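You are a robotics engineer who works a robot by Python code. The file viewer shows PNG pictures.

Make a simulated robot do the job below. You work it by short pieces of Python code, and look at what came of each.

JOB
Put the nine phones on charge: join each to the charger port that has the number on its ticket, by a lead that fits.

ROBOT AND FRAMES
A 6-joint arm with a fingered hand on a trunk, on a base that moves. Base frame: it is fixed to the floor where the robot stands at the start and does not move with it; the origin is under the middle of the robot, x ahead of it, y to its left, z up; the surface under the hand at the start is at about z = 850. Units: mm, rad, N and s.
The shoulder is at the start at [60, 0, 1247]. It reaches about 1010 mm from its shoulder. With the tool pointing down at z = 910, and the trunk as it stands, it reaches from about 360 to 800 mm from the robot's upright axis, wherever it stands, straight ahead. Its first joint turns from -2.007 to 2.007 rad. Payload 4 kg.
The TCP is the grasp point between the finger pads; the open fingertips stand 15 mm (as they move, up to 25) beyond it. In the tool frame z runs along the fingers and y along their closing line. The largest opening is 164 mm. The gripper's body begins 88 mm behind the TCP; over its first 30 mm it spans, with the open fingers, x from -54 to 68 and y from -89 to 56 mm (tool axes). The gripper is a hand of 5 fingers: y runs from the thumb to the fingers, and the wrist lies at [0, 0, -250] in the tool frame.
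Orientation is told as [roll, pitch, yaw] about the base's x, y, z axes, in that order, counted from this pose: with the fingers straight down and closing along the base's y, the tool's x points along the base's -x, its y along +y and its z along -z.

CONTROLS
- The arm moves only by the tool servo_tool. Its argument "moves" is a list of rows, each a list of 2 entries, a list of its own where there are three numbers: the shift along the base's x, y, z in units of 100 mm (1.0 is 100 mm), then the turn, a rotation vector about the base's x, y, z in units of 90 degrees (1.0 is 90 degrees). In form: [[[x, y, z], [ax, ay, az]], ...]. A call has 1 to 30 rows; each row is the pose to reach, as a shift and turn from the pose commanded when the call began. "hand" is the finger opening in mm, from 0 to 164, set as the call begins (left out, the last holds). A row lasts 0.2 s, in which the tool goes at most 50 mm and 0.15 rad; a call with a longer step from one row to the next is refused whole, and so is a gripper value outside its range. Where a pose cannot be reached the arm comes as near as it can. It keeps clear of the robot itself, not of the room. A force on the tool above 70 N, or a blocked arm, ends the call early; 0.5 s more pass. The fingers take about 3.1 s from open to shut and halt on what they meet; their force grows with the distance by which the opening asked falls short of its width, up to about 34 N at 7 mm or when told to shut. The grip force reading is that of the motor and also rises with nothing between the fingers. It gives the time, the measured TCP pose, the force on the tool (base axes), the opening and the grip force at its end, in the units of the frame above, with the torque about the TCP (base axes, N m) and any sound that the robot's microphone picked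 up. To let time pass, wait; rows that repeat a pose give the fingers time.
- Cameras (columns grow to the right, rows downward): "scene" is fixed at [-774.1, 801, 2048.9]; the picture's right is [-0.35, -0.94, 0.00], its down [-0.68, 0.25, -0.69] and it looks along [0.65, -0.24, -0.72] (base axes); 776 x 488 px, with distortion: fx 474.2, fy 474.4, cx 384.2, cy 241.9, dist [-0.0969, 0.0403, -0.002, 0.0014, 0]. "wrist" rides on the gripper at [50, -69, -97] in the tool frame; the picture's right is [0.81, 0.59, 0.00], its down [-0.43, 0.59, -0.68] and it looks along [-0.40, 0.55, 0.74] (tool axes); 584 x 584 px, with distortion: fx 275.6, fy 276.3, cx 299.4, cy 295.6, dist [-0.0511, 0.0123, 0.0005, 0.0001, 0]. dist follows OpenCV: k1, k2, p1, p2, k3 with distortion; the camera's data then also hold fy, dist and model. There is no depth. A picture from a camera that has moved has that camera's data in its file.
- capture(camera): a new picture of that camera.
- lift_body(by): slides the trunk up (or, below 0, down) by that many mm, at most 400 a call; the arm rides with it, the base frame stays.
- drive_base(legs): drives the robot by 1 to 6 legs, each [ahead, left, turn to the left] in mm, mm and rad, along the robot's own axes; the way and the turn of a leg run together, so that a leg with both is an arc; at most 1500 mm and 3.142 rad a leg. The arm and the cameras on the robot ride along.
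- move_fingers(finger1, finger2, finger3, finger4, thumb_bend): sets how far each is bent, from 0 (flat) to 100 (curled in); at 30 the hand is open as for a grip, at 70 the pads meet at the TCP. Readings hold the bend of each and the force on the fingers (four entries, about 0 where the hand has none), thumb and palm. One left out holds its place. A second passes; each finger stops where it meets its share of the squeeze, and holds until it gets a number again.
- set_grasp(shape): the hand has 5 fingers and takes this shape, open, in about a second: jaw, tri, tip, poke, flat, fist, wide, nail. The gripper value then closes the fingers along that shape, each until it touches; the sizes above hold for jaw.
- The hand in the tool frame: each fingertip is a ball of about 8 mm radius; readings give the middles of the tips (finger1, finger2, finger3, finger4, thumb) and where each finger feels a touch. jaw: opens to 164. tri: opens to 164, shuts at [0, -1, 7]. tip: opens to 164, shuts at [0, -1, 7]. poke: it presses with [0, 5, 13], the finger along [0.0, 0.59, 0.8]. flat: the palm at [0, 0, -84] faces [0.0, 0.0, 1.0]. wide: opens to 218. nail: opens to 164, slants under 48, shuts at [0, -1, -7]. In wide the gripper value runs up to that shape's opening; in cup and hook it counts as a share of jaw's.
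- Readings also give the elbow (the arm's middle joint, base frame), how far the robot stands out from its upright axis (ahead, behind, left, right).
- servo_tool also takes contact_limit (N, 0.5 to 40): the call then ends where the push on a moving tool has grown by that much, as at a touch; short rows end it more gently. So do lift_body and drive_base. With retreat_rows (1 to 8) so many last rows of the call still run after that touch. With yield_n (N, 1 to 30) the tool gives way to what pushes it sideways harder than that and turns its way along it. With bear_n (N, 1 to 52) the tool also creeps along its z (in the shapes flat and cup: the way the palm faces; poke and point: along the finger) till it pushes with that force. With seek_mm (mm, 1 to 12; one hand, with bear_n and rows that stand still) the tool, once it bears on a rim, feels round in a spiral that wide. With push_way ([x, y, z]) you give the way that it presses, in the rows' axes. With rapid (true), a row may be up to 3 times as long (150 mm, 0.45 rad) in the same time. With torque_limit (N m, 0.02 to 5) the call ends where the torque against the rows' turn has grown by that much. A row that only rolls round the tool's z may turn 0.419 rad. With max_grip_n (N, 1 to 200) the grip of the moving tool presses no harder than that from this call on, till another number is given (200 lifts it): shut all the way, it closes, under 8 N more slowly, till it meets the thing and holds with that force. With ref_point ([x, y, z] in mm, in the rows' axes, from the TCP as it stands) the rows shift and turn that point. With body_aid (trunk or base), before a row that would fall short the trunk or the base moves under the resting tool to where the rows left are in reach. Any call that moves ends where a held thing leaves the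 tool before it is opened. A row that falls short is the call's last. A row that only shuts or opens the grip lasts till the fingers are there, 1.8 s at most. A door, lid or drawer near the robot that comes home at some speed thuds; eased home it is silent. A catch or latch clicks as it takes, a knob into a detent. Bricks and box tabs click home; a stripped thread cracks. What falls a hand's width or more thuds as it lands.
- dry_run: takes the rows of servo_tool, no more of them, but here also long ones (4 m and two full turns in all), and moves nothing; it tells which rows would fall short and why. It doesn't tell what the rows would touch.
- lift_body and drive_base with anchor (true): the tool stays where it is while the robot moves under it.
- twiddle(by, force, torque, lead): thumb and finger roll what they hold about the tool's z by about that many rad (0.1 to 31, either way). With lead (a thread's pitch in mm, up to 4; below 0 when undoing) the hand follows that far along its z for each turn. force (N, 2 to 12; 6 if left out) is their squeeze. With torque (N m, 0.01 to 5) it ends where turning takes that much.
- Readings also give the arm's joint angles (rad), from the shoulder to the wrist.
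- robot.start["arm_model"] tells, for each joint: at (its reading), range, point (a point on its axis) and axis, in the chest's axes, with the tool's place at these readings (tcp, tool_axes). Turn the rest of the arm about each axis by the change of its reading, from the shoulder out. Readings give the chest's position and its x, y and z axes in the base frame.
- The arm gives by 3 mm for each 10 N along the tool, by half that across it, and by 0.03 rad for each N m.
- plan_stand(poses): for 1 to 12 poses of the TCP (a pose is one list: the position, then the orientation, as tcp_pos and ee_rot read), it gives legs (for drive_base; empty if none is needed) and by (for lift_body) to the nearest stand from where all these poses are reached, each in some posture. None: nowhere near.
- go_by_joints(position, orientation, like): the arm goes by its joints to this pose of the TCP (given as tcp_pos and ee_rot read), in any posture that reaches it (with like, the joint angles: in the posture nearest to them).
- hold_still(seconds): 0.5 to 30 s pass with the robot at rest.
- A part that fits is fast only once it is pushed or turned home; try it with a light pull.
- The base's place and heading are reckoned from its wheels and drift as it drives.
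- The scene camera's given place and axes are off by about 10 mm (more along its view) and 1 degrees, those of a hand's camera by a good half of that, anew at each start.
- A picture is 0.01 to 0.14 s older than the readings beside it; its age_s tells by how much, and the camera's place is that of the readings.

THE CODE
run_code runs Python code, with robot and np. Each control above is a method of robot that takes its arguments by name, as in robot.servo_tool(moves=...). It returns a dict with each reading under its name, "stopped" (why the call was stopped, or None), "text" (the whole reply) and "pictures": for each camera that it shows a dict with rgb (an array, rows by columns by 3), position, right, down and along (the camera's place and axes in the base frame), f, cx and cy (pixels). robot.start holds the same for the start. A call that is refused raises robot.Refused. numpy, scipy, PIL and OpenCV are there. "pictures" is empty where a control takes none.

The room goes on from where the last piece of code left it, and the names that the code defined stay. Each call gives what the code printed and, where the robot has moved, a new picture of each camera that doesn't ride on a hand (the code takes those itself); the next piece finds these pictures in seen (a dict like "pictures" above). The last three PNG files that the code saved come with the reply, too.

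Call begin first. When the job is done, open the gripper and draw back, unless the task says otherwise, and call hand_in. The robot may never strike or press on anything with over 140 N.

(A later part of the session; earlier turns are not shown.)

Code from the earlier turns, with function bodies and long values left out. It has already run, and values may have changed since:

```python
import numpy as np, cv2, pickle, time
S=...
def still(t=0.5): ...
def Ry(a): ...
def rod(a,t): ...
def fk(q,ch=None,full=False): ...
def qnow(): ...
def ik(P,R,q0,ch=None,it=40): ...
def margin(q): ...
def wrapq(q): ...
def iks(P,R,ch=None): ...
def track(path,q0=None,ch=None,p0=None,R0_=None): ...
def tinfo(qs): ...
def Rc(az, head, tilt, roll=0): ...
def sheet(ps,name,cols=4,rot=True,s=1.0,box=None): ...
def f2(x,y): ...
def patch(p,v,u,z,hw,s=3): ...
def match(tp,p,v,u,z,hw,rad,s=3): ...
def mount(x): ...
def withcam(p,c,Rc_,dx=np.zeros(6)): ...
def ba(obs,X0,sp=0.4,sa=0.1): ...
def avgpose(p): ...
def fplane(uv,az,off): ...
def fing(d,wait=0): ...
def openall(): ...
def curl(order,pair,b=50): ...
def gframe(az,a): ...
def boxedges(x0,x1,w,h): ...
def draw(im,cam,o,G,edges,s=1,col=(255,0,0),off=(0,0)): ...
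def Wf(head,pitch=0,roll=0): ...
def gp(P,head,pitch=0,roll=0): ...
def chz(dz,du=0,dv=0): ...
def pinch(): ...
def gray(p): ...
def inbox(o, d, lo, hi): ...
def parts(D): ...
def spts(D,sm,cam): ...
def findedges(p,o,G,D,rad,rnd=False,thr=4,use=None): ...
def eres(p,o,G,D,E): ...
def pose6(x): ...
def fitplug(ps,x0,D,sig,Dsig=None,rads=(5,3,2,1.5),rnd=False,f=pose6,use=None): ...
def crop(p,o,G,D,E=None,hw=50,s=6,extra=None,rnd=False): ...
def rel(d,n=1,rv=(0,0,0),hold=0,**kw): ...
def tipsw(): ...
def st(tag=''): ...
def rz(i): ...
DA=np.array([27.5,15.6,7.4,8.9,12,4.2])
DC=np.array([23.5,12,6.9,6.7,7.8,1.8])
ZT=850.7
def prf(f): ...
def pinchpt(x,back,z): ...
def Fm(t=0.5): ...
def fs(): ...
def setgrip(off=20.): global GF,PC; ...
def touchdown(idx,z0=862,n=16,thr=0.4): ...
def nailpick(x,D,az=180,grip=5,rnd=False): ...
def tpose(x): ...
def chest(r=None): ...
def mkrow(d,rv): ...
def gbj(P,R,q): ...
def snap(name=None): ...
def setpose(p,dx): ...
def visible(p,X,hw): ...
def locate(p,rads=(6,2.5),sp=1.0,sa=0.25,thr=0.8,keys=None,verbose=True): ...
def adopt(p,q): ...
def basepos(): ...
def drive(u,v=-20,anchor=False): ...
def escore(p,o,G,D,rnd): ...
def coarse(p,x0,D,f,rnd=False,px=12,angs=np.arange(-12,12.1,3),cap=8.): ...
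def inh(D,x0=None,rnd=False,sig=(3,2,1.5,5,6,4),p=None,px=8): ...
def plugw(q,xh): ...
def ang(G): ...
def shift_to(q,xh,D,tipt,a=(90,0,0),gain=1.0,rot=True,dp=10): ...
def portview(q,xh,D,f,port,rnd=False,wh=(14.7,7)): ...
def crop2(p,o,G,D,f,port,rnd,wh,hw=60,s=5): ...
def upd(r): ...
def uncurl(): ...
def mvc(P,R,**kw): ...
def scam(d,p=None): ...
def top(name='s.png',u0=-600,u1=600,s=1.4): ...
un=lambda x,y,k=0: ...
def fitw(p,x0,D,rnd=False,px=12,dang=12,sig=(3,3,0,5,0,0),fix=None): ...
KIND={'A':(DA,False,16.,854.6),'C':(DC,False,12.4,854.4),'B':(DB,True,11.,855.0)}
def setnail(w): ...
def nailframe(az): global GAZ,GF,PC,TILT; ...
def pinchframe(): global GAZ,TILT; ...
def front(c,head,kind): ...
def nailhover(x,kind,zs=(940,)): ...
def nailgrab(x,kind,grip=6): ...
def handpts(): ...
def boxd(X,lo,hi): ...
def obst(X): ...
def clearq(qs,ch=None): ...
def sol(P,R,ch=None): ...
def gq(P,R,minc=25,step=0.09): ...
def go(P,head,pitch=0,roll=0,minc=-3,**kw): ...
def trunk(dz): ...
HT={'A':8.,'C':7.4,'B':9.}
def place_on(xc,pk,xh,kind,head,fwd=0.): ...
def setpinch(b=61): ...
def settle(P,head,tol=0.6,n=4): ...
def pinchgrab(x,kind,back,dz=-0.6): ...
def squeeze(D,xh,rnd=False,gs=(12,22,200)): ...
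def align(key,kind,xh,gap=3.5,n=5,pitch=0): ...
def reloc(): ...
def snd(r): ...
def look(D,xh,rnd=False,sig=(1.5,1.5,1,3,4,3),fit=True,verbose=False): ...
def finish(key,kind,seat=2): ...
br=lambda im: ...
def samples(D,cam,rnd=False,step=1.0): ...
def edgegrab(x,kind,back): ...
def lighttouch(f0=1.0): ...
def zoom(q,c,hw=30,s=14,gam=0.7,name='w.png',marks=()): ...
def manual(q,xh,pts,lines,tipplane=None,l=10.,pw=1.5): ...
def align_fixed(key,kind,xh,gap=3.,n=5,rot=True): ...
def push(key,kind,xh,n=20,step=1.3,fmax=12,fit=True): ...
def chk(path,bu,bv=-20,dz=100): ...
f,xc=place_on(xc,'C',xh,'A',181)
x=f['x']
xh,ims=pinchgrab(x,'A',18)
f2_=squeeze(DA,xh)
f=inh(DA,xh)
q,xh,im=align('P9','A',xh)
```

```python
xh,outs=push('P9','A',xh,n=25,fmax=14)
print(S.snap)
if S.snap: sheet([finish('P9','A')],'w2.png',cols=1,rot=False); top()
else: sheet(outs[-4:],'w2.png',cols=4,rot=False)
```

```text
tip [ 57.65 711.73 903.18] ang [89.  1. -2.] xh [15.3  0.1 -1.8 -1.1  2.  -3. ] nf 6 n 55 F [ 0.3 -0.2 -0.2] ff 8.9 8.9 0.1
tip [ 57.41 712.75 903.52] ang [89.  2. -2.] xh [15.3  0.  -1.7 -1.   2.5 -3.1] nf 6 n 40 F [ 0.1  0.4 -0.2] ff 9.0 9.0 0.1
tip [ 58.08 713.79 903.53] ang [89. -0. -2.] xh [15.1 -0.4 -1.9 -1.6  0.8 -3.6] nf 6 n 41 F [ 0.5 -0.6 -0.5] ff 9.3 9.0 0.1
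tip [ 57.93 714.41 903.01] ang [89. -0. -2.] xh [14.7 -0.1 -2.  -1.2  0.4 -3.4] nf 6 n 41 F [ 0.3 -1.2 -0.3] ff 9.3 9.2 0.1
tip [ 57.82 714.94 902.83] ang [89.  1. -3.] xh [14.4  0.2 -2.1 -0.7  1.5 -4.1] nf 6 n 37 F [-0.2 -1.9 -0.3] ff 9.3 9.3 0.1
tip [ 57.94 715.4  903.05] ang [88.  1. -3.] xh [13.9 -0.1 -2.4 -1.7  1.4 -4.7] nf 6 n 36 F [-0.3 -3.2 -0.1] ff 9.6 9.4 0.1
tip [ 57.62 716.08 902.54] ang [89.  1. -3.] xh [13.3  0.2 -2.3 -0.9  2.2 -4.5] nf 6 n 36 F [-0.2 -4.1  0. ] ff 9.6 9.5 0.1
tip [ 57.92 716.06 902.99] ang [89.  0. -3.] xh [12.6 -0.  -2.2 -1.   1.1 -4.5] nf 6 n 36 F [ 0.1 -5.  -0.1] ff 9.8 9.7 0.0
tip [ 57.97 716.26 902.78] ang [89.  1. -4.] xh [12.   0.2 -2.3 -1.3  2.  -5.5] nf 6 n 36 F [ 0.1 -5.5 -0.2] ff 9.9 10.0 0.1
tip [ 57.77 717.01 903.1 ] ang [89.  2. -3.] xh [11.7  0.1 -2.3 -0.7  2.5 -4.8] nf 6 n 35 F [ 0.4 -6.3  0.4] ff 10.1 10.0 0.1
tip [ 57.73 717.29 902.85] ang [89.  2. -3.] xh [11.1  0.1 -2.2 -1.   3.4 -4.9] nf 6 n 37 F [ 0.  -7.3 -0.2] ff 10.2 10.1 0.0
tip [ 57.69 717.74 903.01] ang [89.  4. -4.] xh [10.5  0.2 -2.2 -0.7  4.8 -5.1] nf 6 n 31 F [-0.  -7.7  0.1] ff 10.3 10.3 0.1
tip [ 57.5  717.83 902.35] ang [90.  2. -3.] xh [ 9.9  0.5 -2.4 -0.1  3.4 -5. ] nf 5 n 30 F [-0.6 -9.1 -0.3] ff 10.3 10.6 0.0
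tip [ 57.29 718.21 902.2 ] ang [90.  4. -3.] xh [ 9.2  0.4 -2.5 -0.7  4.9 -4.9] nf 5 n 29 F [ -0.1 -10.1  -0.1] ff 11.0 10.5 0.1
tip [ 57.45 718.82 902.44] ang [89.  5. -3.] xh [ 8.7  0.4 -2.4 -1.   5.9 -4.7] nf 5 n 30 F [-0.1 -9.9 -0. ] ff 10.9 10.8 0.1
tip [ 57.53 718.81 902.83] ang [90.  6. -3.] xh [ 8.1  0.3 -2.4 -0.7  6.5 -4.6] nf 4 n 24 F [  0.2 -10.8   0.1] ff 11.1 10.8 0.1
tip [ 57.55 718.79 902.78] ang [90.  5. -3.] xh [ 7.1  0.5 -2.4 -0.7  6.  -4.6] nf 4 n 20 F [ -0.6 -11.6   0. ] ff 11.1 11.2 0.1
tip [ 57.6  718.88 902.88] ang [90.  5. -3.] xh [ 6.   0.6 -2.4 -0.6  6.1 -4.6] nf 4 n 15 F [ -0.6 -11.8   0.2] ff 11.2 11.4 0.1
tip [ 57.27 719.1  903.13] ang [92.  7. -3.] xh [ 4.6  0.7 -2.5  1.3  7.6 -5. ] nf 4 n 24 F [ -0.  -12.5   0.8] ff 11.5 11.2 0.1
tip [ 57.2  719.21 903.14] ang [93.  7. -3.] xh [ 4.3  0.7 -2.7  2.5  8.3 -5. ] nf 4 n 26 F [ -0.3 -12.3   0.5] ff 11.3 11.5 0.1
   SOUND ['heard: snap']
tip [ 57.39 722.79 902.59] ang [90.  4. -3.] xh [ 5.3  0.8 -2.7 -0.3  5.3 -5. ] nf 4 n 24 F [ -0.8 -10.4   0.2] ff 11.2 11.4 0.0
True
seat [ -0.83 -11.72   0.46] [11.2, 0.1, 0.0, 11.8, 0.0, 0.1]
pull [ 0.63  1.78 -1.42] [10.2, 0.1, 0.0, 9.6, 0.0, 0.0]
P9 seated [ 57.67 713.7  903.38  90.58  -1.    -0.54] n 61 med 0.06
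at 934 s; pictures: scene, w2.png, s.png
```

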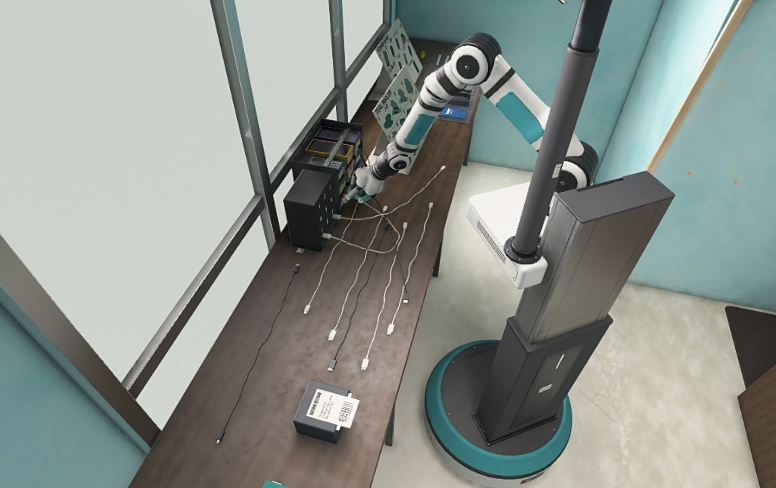

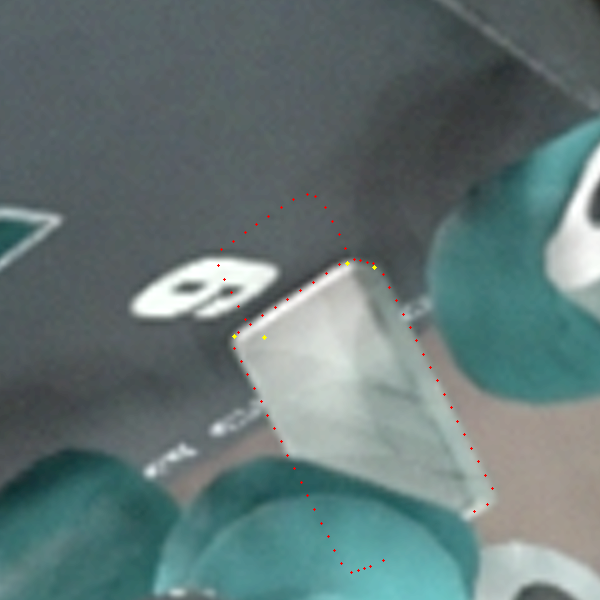

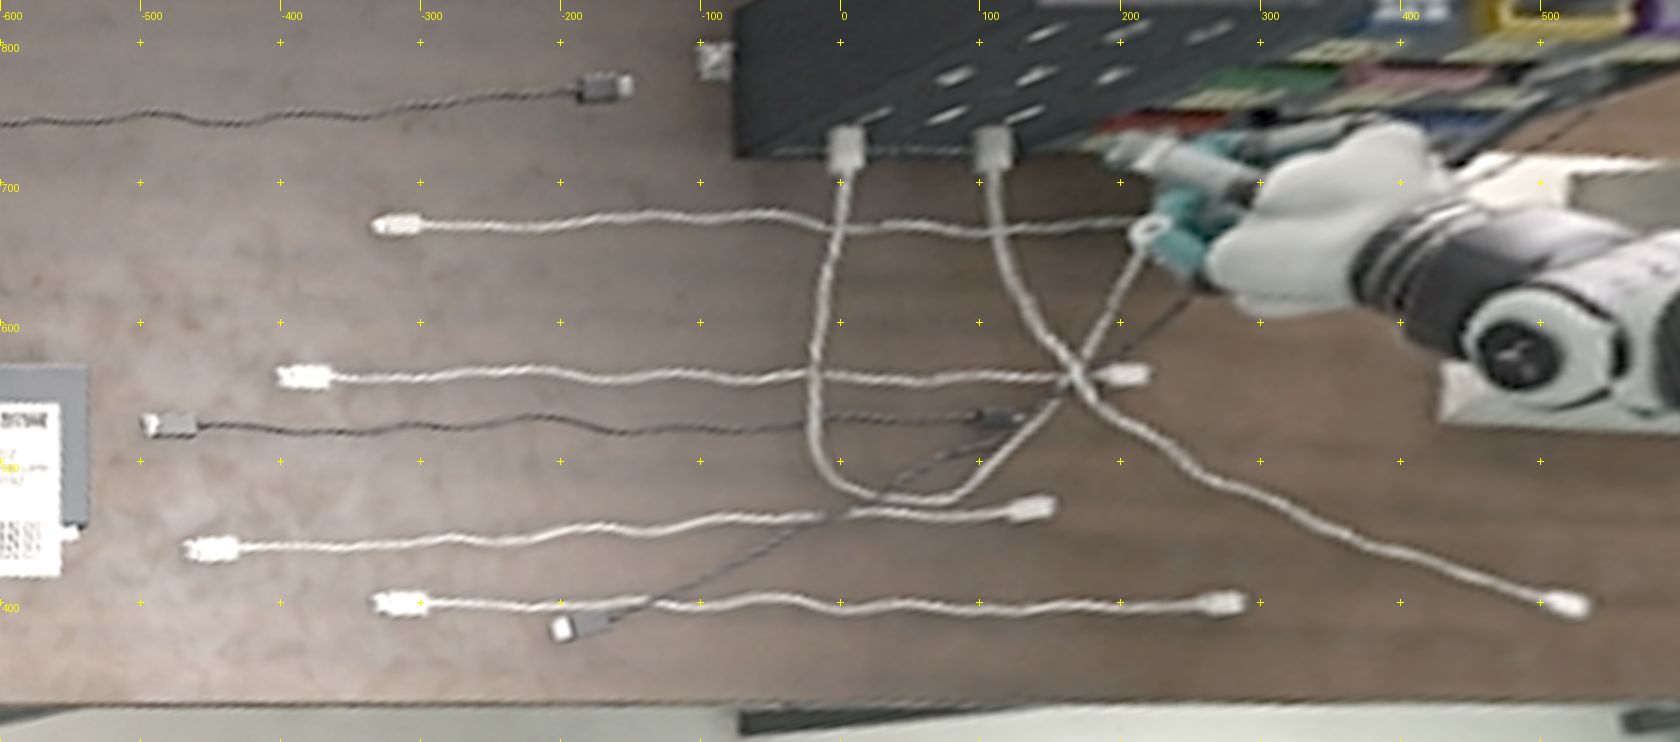

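```python
for bu in (380,410,440,470,500):
    print(bu,chk([((512,400,862),-15),((512,400,900),-15),((260,400,900),0),((260,400,862),0)],bu))
    print('   ',chk([((260,400,862),0),((260,400,1000),0),((267,520,1020),45),((267,620,1000),90),((267,700,968),90)],bu))
```

```text
380 ({'margin': 0.29, 'step': 0.06, 'end': array([-1.67,  1.23,  1.59, -0.64,  0.94, -0.3 ])}, 81.0, array([-1.13,  1.16,  1.84, -0.99,  0.77, -0.18]), array([-1.67,  1.23,  1.59, -0.64,  0.94, -0.3 ]))
    ({'margin': 0.29, 'step': 0.12, 'end': array([-1.25,  1.  ,  1.66, -2.36,  0.28, -0.53])}, 2.0, array([-1.67,  1.23,  1.59, -0.64,  0.94, -0.3 ]), array([-1.25,  1.  ,  1.66, -2.36,  0.28, -0.53]))
410 ({'margin': 0.25, 'step': 0.05, 'end': array([-1.71,  1.26,  1.52, -0.59,  0.98, -0.32])}, 81.0, array([-1.2 ,  1.17,  1.82, -0.92,  0.78, -0.19]), array([-1.71,  1.26,  1.52, -0.59,  0.98, -0.32]))
    ({'margin': 0.25, 'step': 0.12, 'end': array([-1.3 ,  1.02,  1.63, -2.2 ,  0.28, -0.64])}, 2.0, array([-1.71,  1.26,  1.52, -0.59,  0.98, -0.32]), array([-1.3 ,  1.02,  1.63, -2.2 ,  0.28, -0.64]))
440 ({'margin': 0.21, 'step': 0.05, 'end': array([-1.75,  1.29,  1.43, -0.54,  1.04, -0.34])}, 81.0, array([-1.26,  1.17,  1.8 , -0.85,  0.8 , -0.2 ]), array([-1.75,  1.29,  1.43, -0.54,  1.04, -0.34]))
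    ({'margin': 0.21, 'step': 0.11, 'end': array([-1.35,  1.04,  1.58, -2.04,  0.29, -0.77])}, 2.0, array([-1.75,  1.29,  1.43, -0.54,  1.04, -0.34]), array([-1.35,  1.04,  1.58, -2.04,  0.29, -0.77]))
470 ({'margin': 0.17, 'step': 0.06, 'end': array([-1.79,  1.32,  1.34, -0.5 ,  1.1 , -0.35])}, 81.0, array([-1.32,  1.18,  1.76, -0.78,  0.83, -0.21]), array([-1.79,  1.32,  1.34, -0.5 ,  1.1 , -0.35]))
    ({'margin': 0.17, 'step': 0.11, 'end': array([-1.4 ,  1.06,  1.53, -1.88,  0.3 , -0.89])}, 2.0, array([-1.79,  1.32,  1.34, -0.5 ,  1.1 , -0.35]), array([-1.4 ,  1.06,  1.53, -1.88,  0.3 , -0.89]))
500 ({'margin': 0.14, 'step': 0.07, 'end': array([-1.82,  1.36,  1.24, -0.47,  1.16, -0.37])}, 81.0, array([-1.38,  1.19,  1.73, -0.71,  0.86, -0.23]), array([-1.82,  1.36,  1.24, -0.47,  1.16, -0.37]))
    ({'margin': 0.14, 'step': 0.1, 'end': array([-1.45,  1.08,  1.47, -1.72,  0.32, -1.01])}, 2.0, array([-1.82,  1.36,  1.24, -0.47,  1.16, -0.37]), array([-1.45,  1.08,  1.47, -1.72,  0.32, -1.01]))
at 934 s; pictures: none, as the robot has not moved
```

```python
go((57,560,1060),90); gq(*gp((-250,480,1060),60)); drive(420); print(pinch())
gq(*gp((230,600,1040),90)); reloc(); go((230,640,1020),90); reloc(); go((230,540,1050),90)
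gq(*gp((510,401,960),-15))
x=front((518,399),-15,'C'); go(pinchpt(x,18,895),-15); still(); f=fitw(snap(),x,DC,px=20,dang=15); x=f['x']
sheet([f['im']],'w.png',cols=1,rot=False)
```

```text
base (array([420.12, -13.06,   0.  ]), np.float64(0.0033783748727866554)) None
[ 281.19  488.47 1059.31]
loc ['D2', 'D3', 'D4', 'D5', 'P6', 'D6', 'D7', 'D8', 'D9', 'F6', 'T6', 'F3', 'T3', 'F9', 'T9', 'F5', 'T5'] d [-6.57  0.04  0.87] [-0.19 -0.09  0.47] res 1.1
frame corr [-0.91  1.9   0.  ] 1.58
loc ['D3', 'D4', 'D5', 'D6', 'D7', 'D8', 'D9', 'F6', 'T6', 'F8', 'T8', 'F3', 'T3', 'F9', 'T9', 'T7', 'F5', 'T5'] d [-0.87 -0.23 -1.29] [-0.17 -0.04  0.08] res 1.6
frame corr [-0.89  1.34  0.  ] 1.66
fit [520.56 394.02 854.4  -16.45   0.     0.  ] n 48 med 0.14 sc 0.53
at 968 s; pictures: scene, w.png
```

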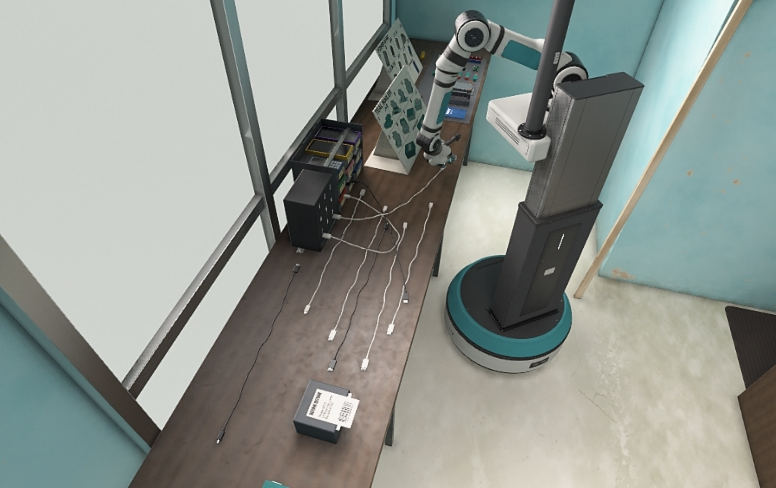

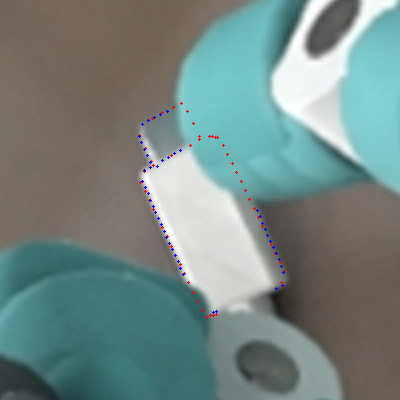

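```python
go(pinchpt(x,18,875),x[3]); still(); f=fitw(snap(),x,DC,px=4,dang=3); x=f['x']
f2_=edgegrab(x,'C',17)
sheet([f['im'],cv2.resize(f2_['im'],(400,400))],'w.png',cols=2,rot=False)
```

```text
fit [520.73 394.81 854.4  -17.17   0.     0.  ] n 71 med 0.16 sc 0.81
touch at [503.2  402.44 857.82] [1.0, 0.0, 0.0, 2.6, 0.1, 0.0] [858.53 858.73]
closed pinch [503.2  401.95 858.51] F [-0.03 -0.2   0.68] ff [1.7, 0.0, 0.1, 1.8, 0.0, 0.0] bend [68.0, 81.0, 91.0, 69.0, 100.0] stop None 
[[6.6, -2.6, 8.3], None, None, [-5.7, -1.7, 6.5], None] [14.04  0.46  5.1 ] [11.32 -0.1   5.  ]
lift pinch [504.49 399.78 864.21] F [ 0.01 -0.14 -0.25] ff [0.1, 0.0, 0.0, 0.1, 0.0, 0.0] bend [70.0, 81.0, 90.0, 70.0, 100.0] stop None 
None [10.09  0.02  3.8 ] [8.98 0.45 3.8 ]
x [14.49 -2.07 -5.55  3.4  -2.06  2.6 ] sd [0.38 0.43 1.15 0.93 1.62 2.62] n 41 med 0.20
at 986 s; pictures: scene, w.png
```

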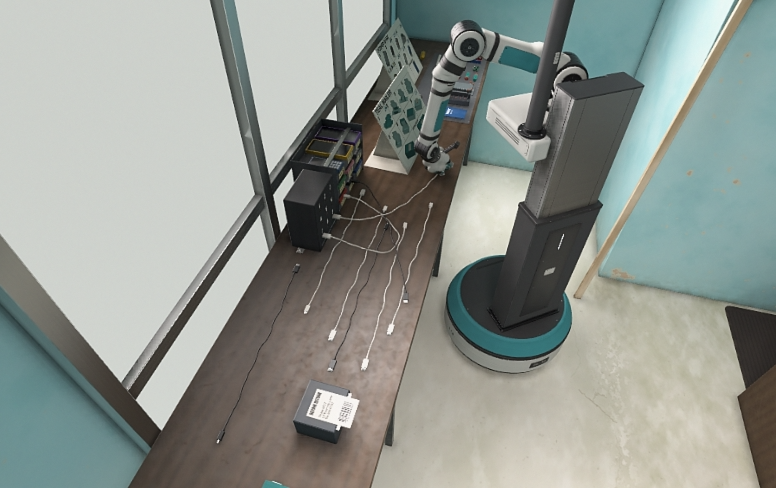

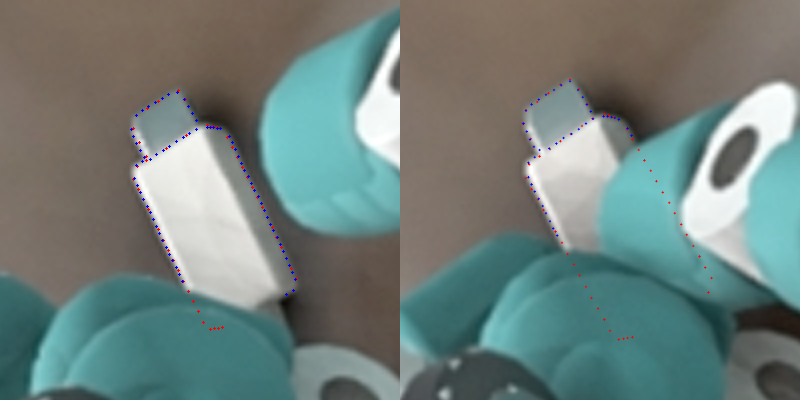

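```python
fing({0:61,3:61}); rel((0,0,90),3); setnail(12.4); nailframe(180)
gq(*gp((510,398,950),-17)); print(qnow())
f=nailhover(x,'C',zs=()); x=f['x']
xh,ims=nailgrab(x,'C')
go((470,400,930),-15); go((330,390,930),-10); go((265,400,895),-5); top()
sheet([cv2.resize(i,(400,400)) for i in ims],'w.png',cols=2,rot=False)
```

```text
[-0.82  0.72  2.23 -0.01  0.18  0.2 ]
fit [519.24 394.23 854.4  -17.52   0.     0.  ] n 47 med 0.08 sc 0.59
fit [519.53 394.83 854.4  -16.87   0.     0.  ] n 43 med 0.10 sc 0.52
down [508.64 398.19 858.19] [0.0, 0.1, 0.0, 0.0, 0.1, 0.1]
grip 12.9 [4.3, 3.1, 2.4, 1.8, 5.3, 0.0]
up 13.1 [0.1, 3.4, 2.4, 0.1, 5.8, 0.1] None
x [11.39  0.07 -2.56  5.82 -5.72  2.08] sd [0.46 0.48 0.65 1.06 1.08 2.51] n 24 med 0.17
at 1022 s; pictures: scene, s.png, w.png
```

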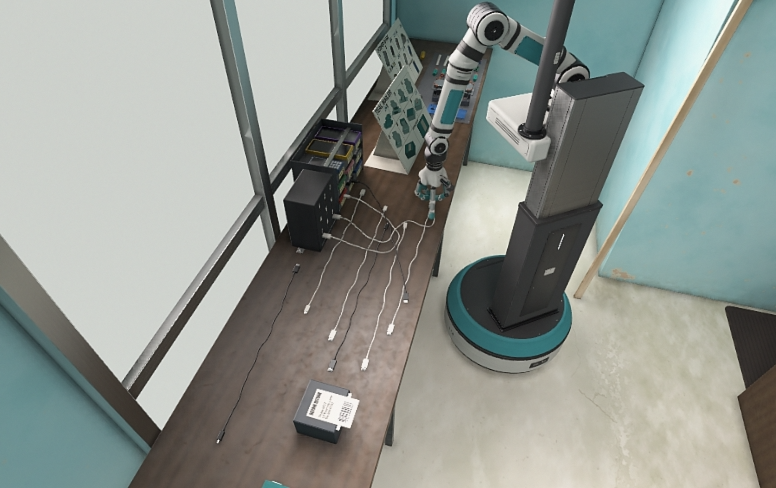

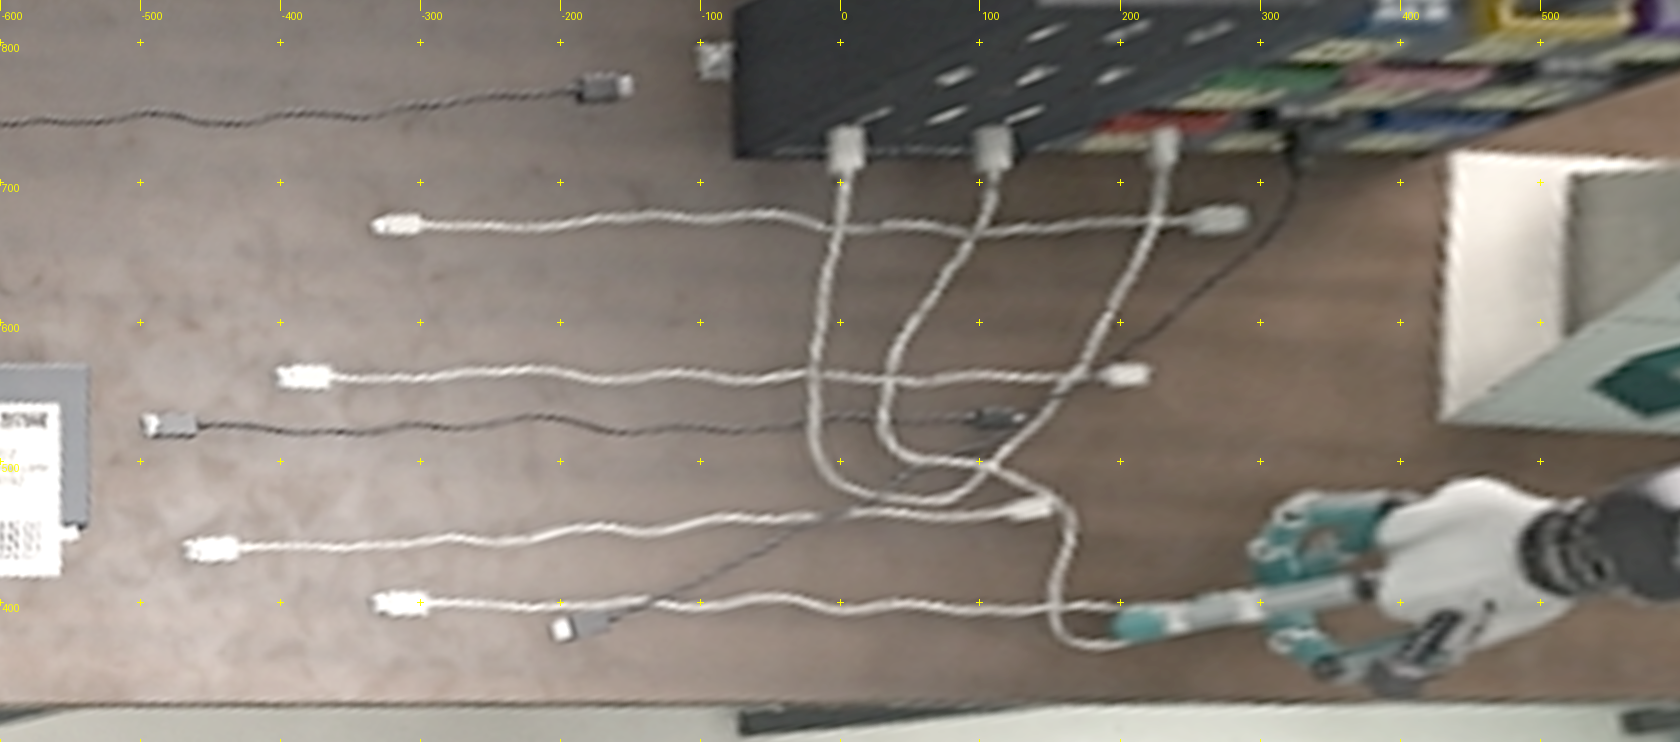

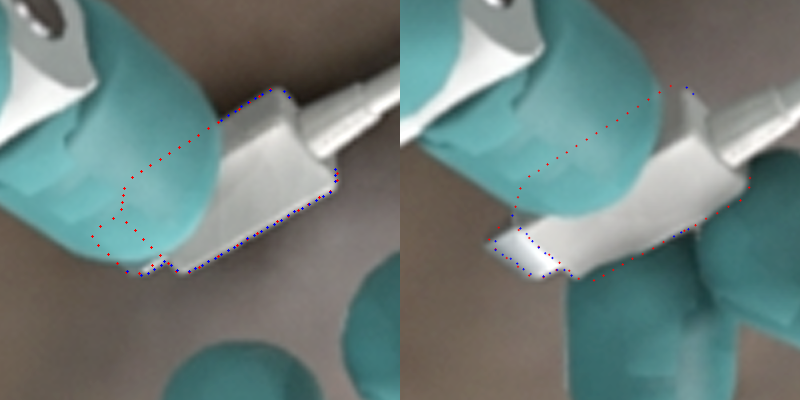

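```python
still(); f=inh(DC,xh,sig=(2,1.5,1.5,5,12,6),px=5); xh=f['x']
f1=fitw(S.last,xc,DC,px=8,dang=3)
sheet([f['im'],cv2.resize(f1['im'],(500,500))],'w.png',cols=2,rot=False); sheet([S.last],'w2.png',cols=1,s=1.5)
```

```text
x [12.29  0.97 -3.64  2.83 -2.76  1.89] sd [0.53 0.55 0.76 1.   1.32 2.63] n 26 med 0.23
fit [277.42 399.5  854.4    3.47   0.     0.  ] n 38 med 0.09 sc 0.50
at 1023 s; pictures: scene, w.png, w2.png
```

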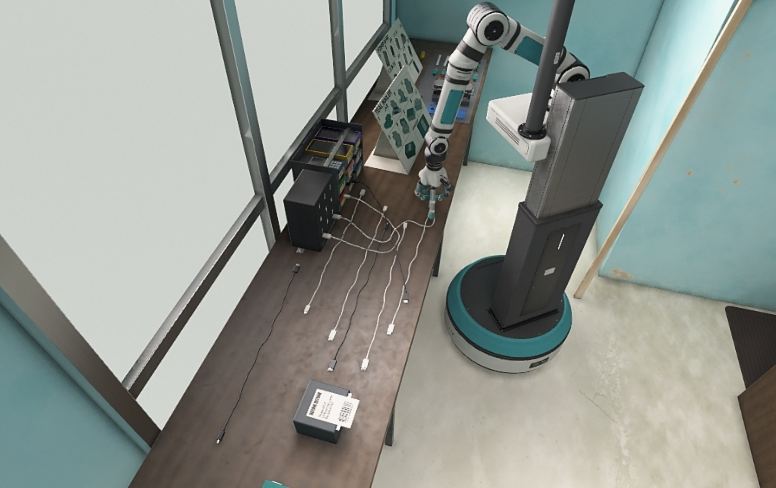

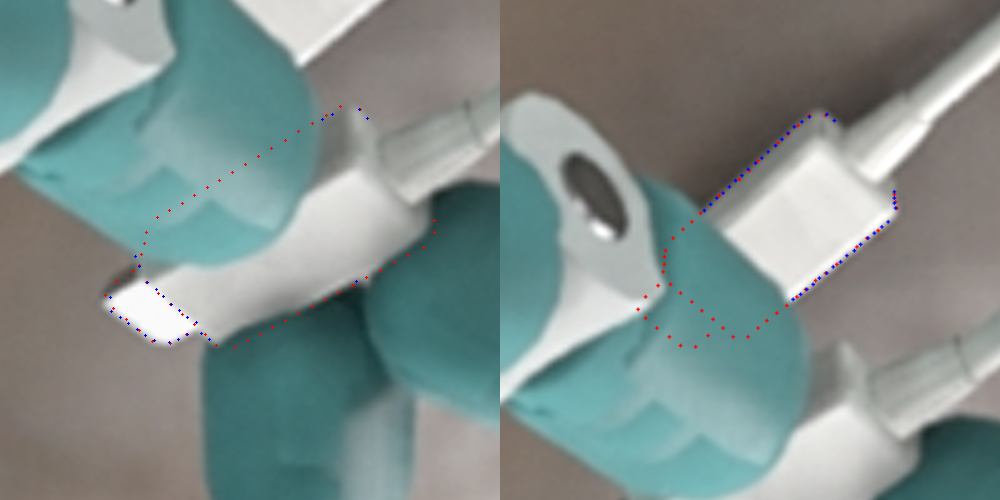

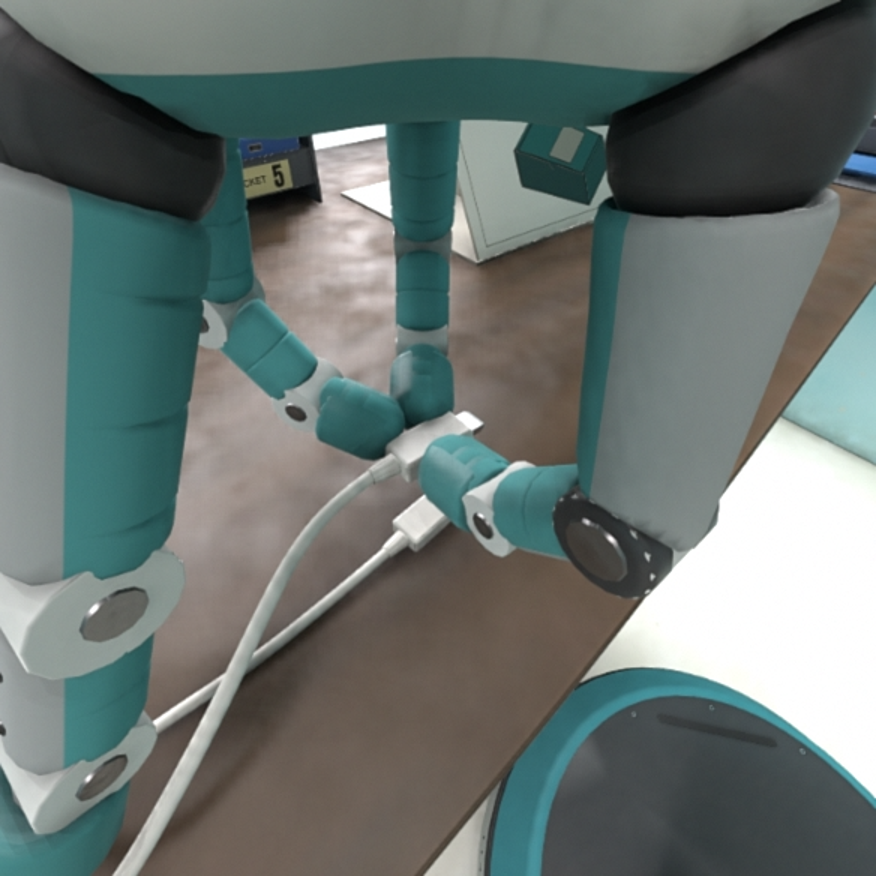

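```python
xc=f1['x']; f,xc=place_on(xc,'C',[11.9,0.3,-3,0,0,0],'C',11); x=f['x']
sheet([f['im']],'w.png',cols=1,rot=False); sheet([S.last],'w2.png',cols=1,s=1.5)
```

```text
fit [278.3  398.9  854.4    3.97   0.     0.  ] n 35 med 0.11 sc 0.45
placed at [266.29 397.54 865.3 ] want z 864.3000000000001 True
fit [276.77 396.35 860.29   0.51   2.02   1.08] n 40 med 0.32 sc 0.43
at 1033 s; pictures: scene, w.png, w2.png
```

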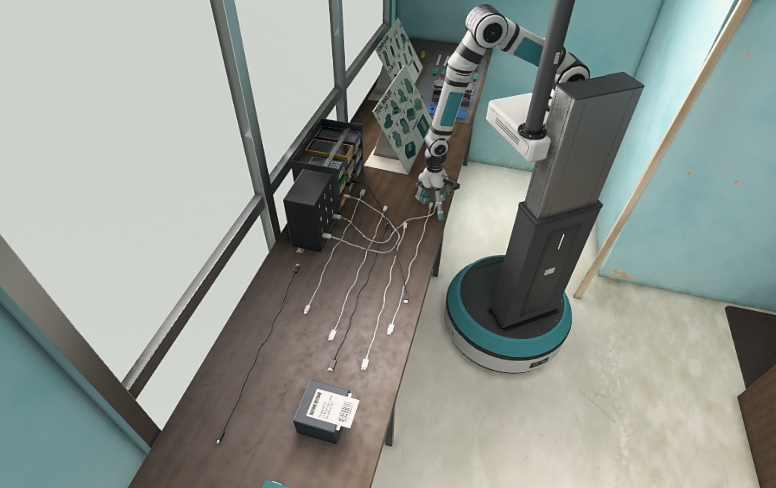

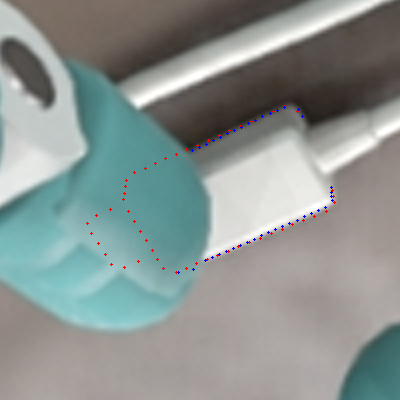

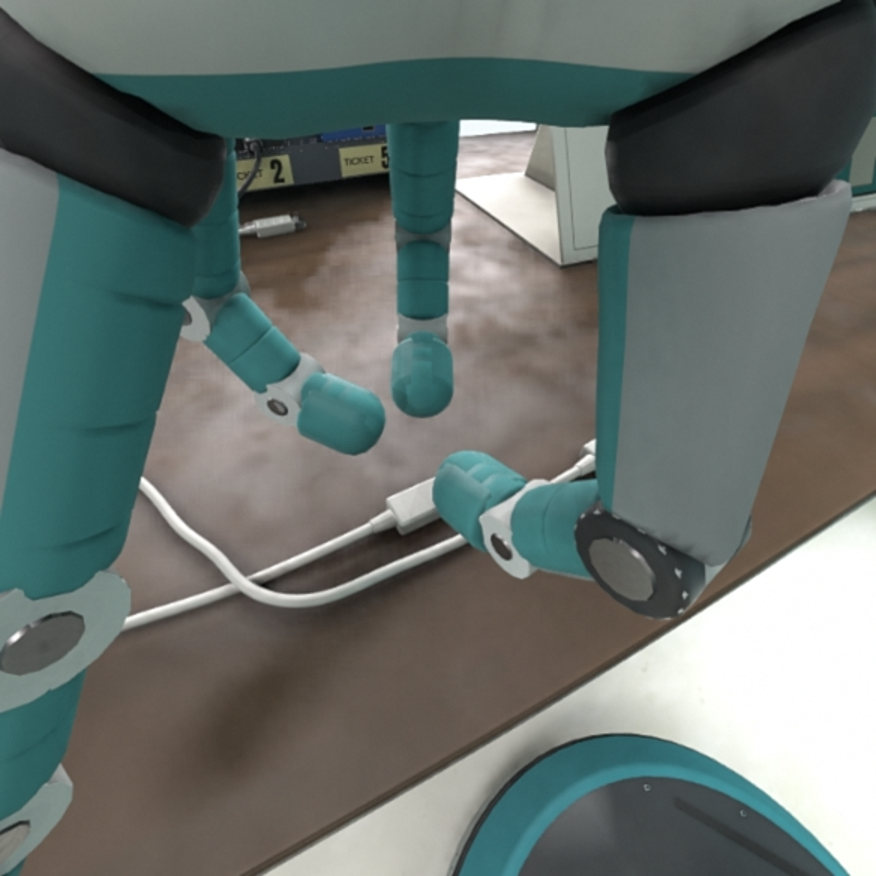

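```python
rel((60,0,50),3); still(); p=snap(); top(); sheet([p],'w2.png',cols=1,s=1.5)
```

```text
at 1034 s; pictures: scene, s.png, w2.png
```

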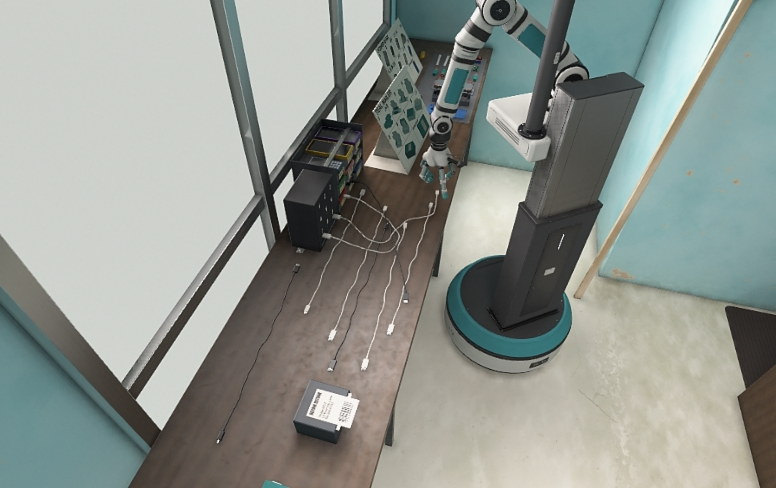

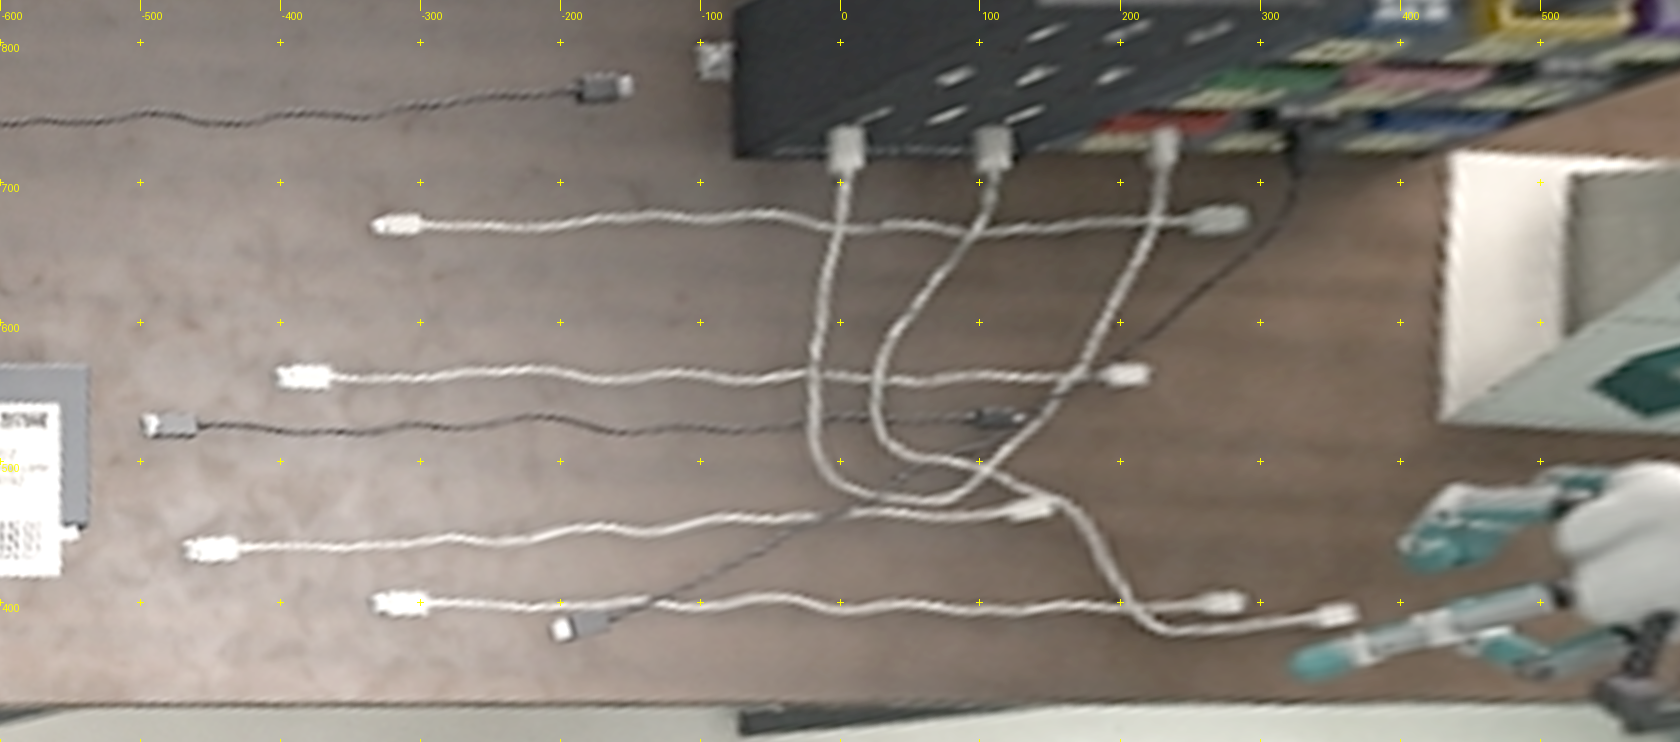

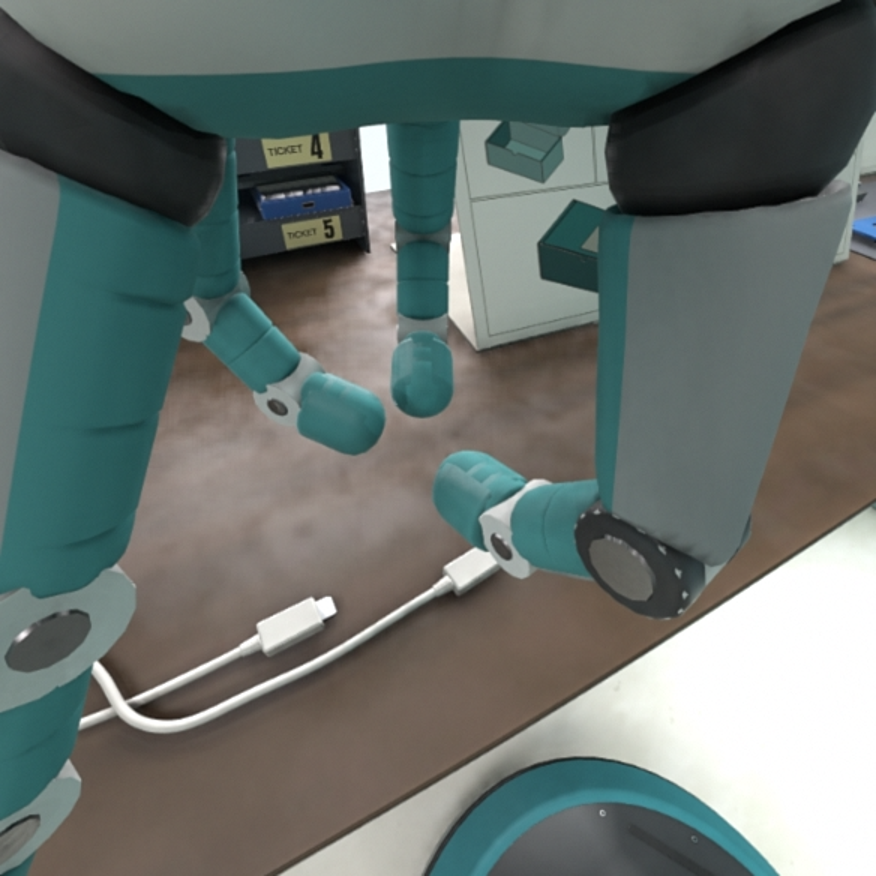

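```python
path=[((350,391,880),5),((300,400,1000),0),((40,470,1110),-30),((25,430,1070),-30),((70,380,1005),-15),((160,378,940),5),((262,398,895),12)]
print(chk(path,basepos()[0][0],basepos()[0][1]))
x=front((350,391),5,'C'); f=nailhover(x,'C',zs=()); x=f['x']
xh,ims=nailgrab(x,'C')
sheet([cv2.resize(i,(400,400)) for i in ims],'w.png',cols=2,rot=False)
```

```text
({'margin': 0.19, 'step': 0.08, 'end': array([-1.43,  0.93,  2.  ,  0.  ,  0.21,  0.29])}, 115.0, array([-1.24,  0.94,  2.1 ,  0.01,  0.1 ,  0.21]), array([-1.43,  0.93,  2.  ,  0.  ,  0.21,  0.29]))
fit [355.45 392.15 854.4    7.64   0.     0.  ] n 50 med 0.08 sc 0.62
fit [355.92 391.96 854.4    8.01   0.     0.  ] n 47 med 0.10 sc 0.54
down [343.74 391.17 857.2 ] [0.0, 0.1, 0.1, 0.0, 0.4, 0.1]
grip 12.8 [3.1, 2.2, 3.4, 2.4, 5.5, 0.0]
up 12.9 [0.0, 2.6, 3.1, 0.0, 5.9, 0.0] None
x [11.68  0.84 -2.94  4.11 -4.38  1.67] sd [0.51 0.47 0.64 1.5  1.88 2.38] n 25 med 0.21
at 1045 s; pictures: scene, w.png
```

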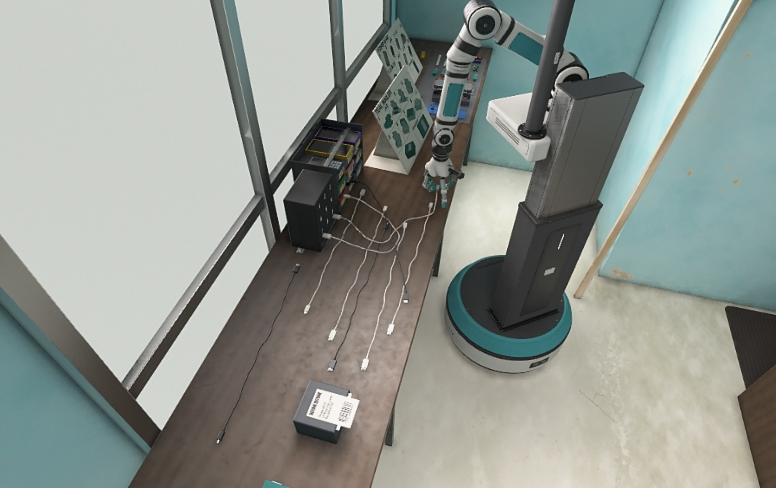

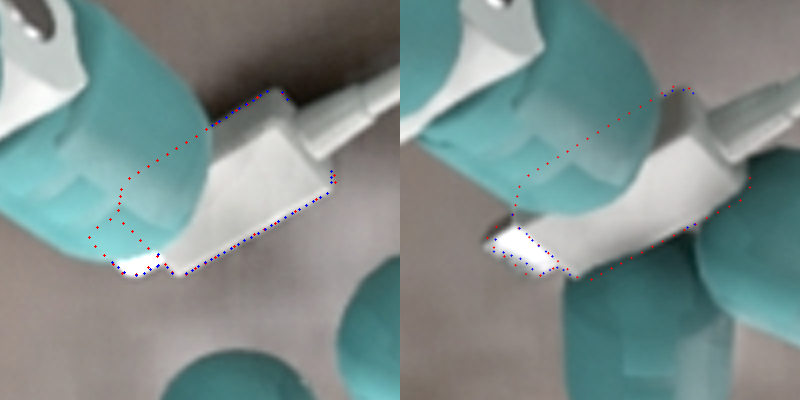

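```python
for P,h in path[1:]: go(P,h)
still(1); snap(); top(); sheet([S.last],'w2.png',cols=1,s=1.2); print(S.r['finger forces'])
```

```text
[0.0, 2.4, 2.8, 0.1, 5.4, 0.0]
at 1055 s; pictures: scene, s.png, w2.png
```

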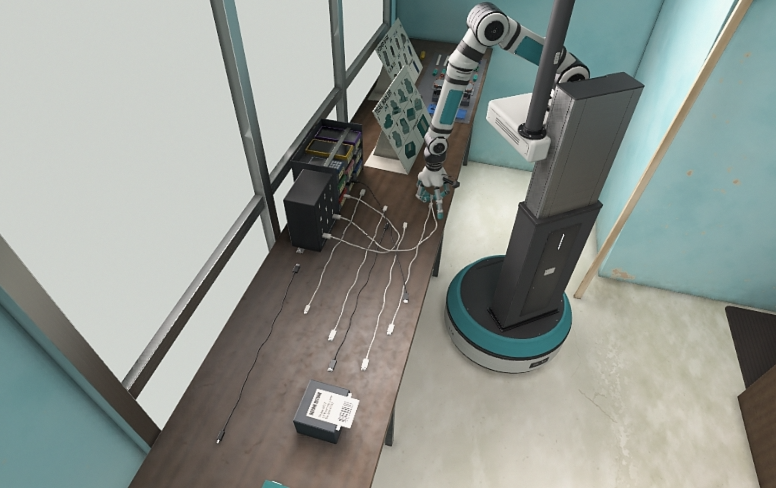

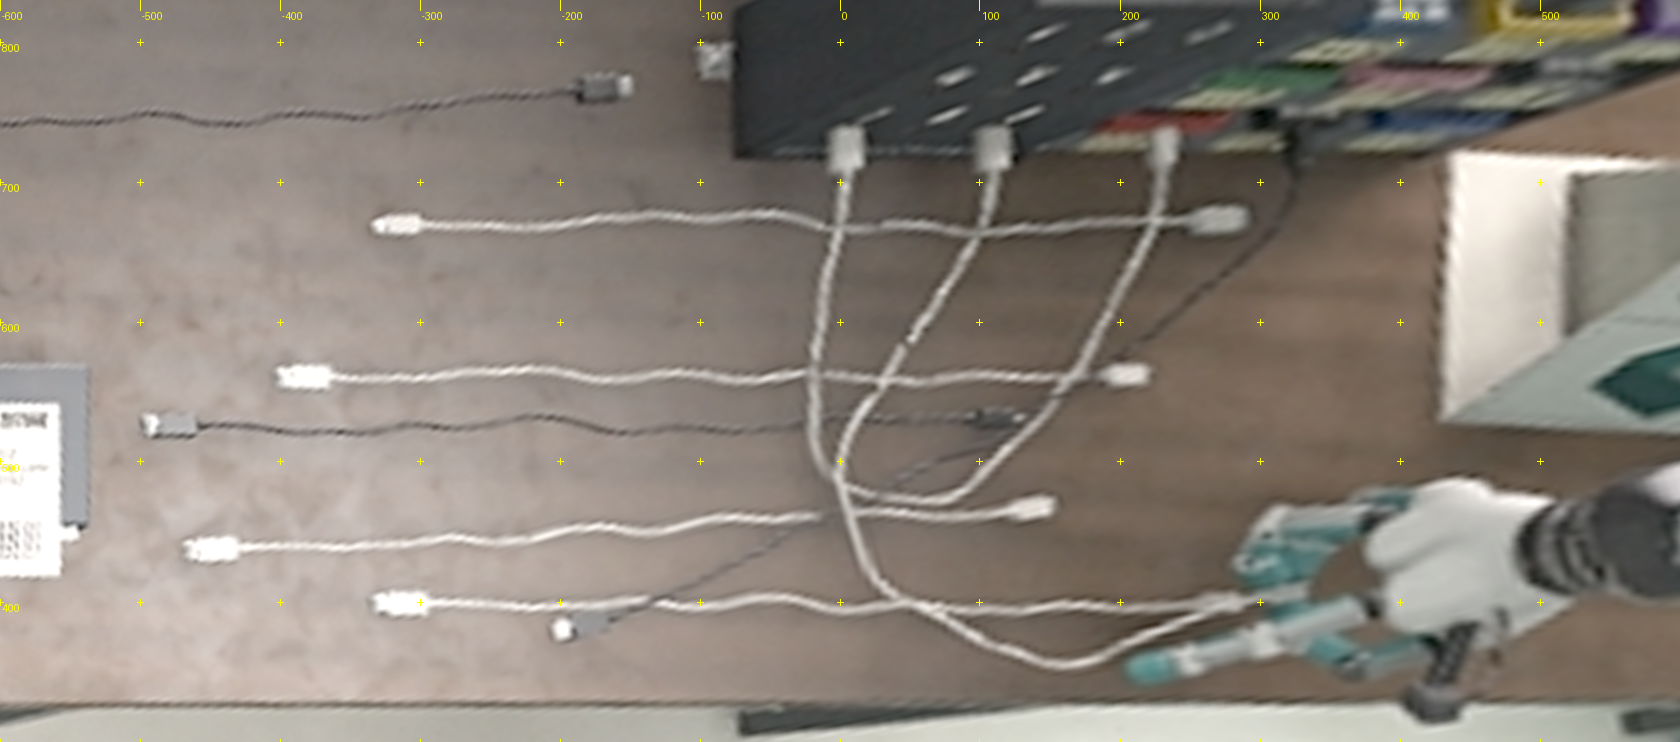

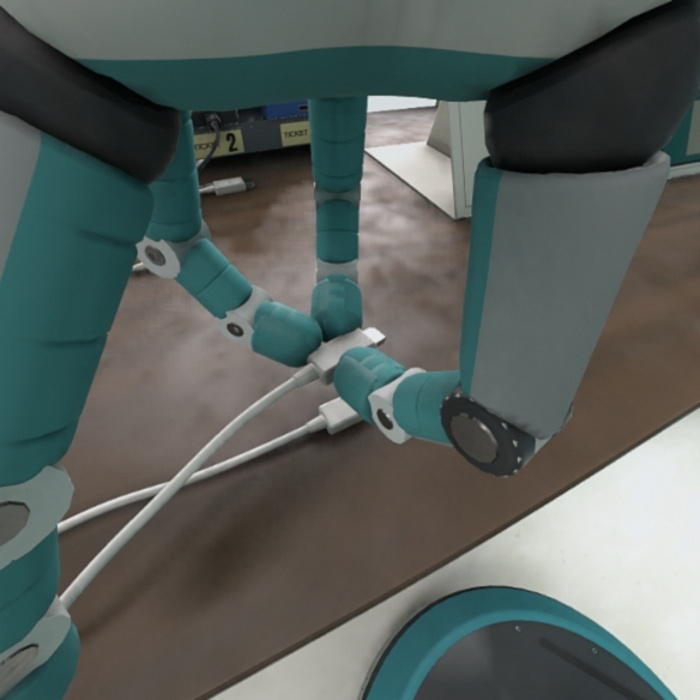

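```python
def place_on(xc,pk,xh,kind,head,fwd=0.,pre=12):
    D,rnd,w,_=KIND[kind]; Dp=KIND[pk][0]
    h=np.radians(head); fw=np.array([np.cos(h),np.sin(h),0]); lf=np.array([-fw[1],fw[0],0])
    def tgt(xc,z):
        c=pinchpt(xc,Dp[0]/2,z); o=c+fw*(D[0]/2+fwd)
        return o-fw*xh[0]-lf*xh[1],o
    zc=ZT+HT[pk]+HT[kind]/2
    go(tgt(xc,890)[0],head); still(); f=fitw(snap(),xc,Dp,KIND[pk][1],px=4,dang=3)
    if f['n']>25 and np.linalg.norm(f['x'][:2]-xc[:2])<3.5: xc=f['x']
    P,o=tgt(xc,zc+2.5+5)
    if pre: go(P-fw*pre+[0,0,2],head)
    go(P,head); still(); snap(); e=P-pinch(); e[2]=0
    if np.linalg.norm(e)>0.9: rel(e,1,hold=1)
    rel((0,0,-8),16,contact_limit=2); print('placed at',pinch(),'want z',zc+2.5,S.r['stopped'] is not None)
    if pinch()[2]>zc+2.5+1.3: rel((0,0,-(pinch()[2]-zc-2.0)),4,contact_limit=2); print('again',pinch())
    rel((0,0,0),1,hold=4,hand=w+12); rel((0,0,25),3); still(); p=snap()
    x=np.array([o[0],o[1],zc,head,0,0]); f=fitw(p,x,D,rnd,px=6,dang=12,sig=(3,3,1,5,3,3)); return f,xc
f,xc=place_on(xc,'C',[11.9,0.3,-3,0,0,0],'C',19); x=f['x']
sheet([f['im']],'w.png',cols=1,rot=False); sheet([S.last],'w2.png',cols=1,s=1.5)
```

```text
fit [276.97 398.94 854.4    3.25   0.     0.  ] n 36 med 0.08 sc 0.43
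placed at [266.91 398.14 864.61] want z 864.3000000000001 True
fit [277.35 403.81 862.21  20.7   -0.81  -0.06] n 39 med 0.07 sc 0.45
at 1066 s; pictures: scene, w.png, w2.png
```

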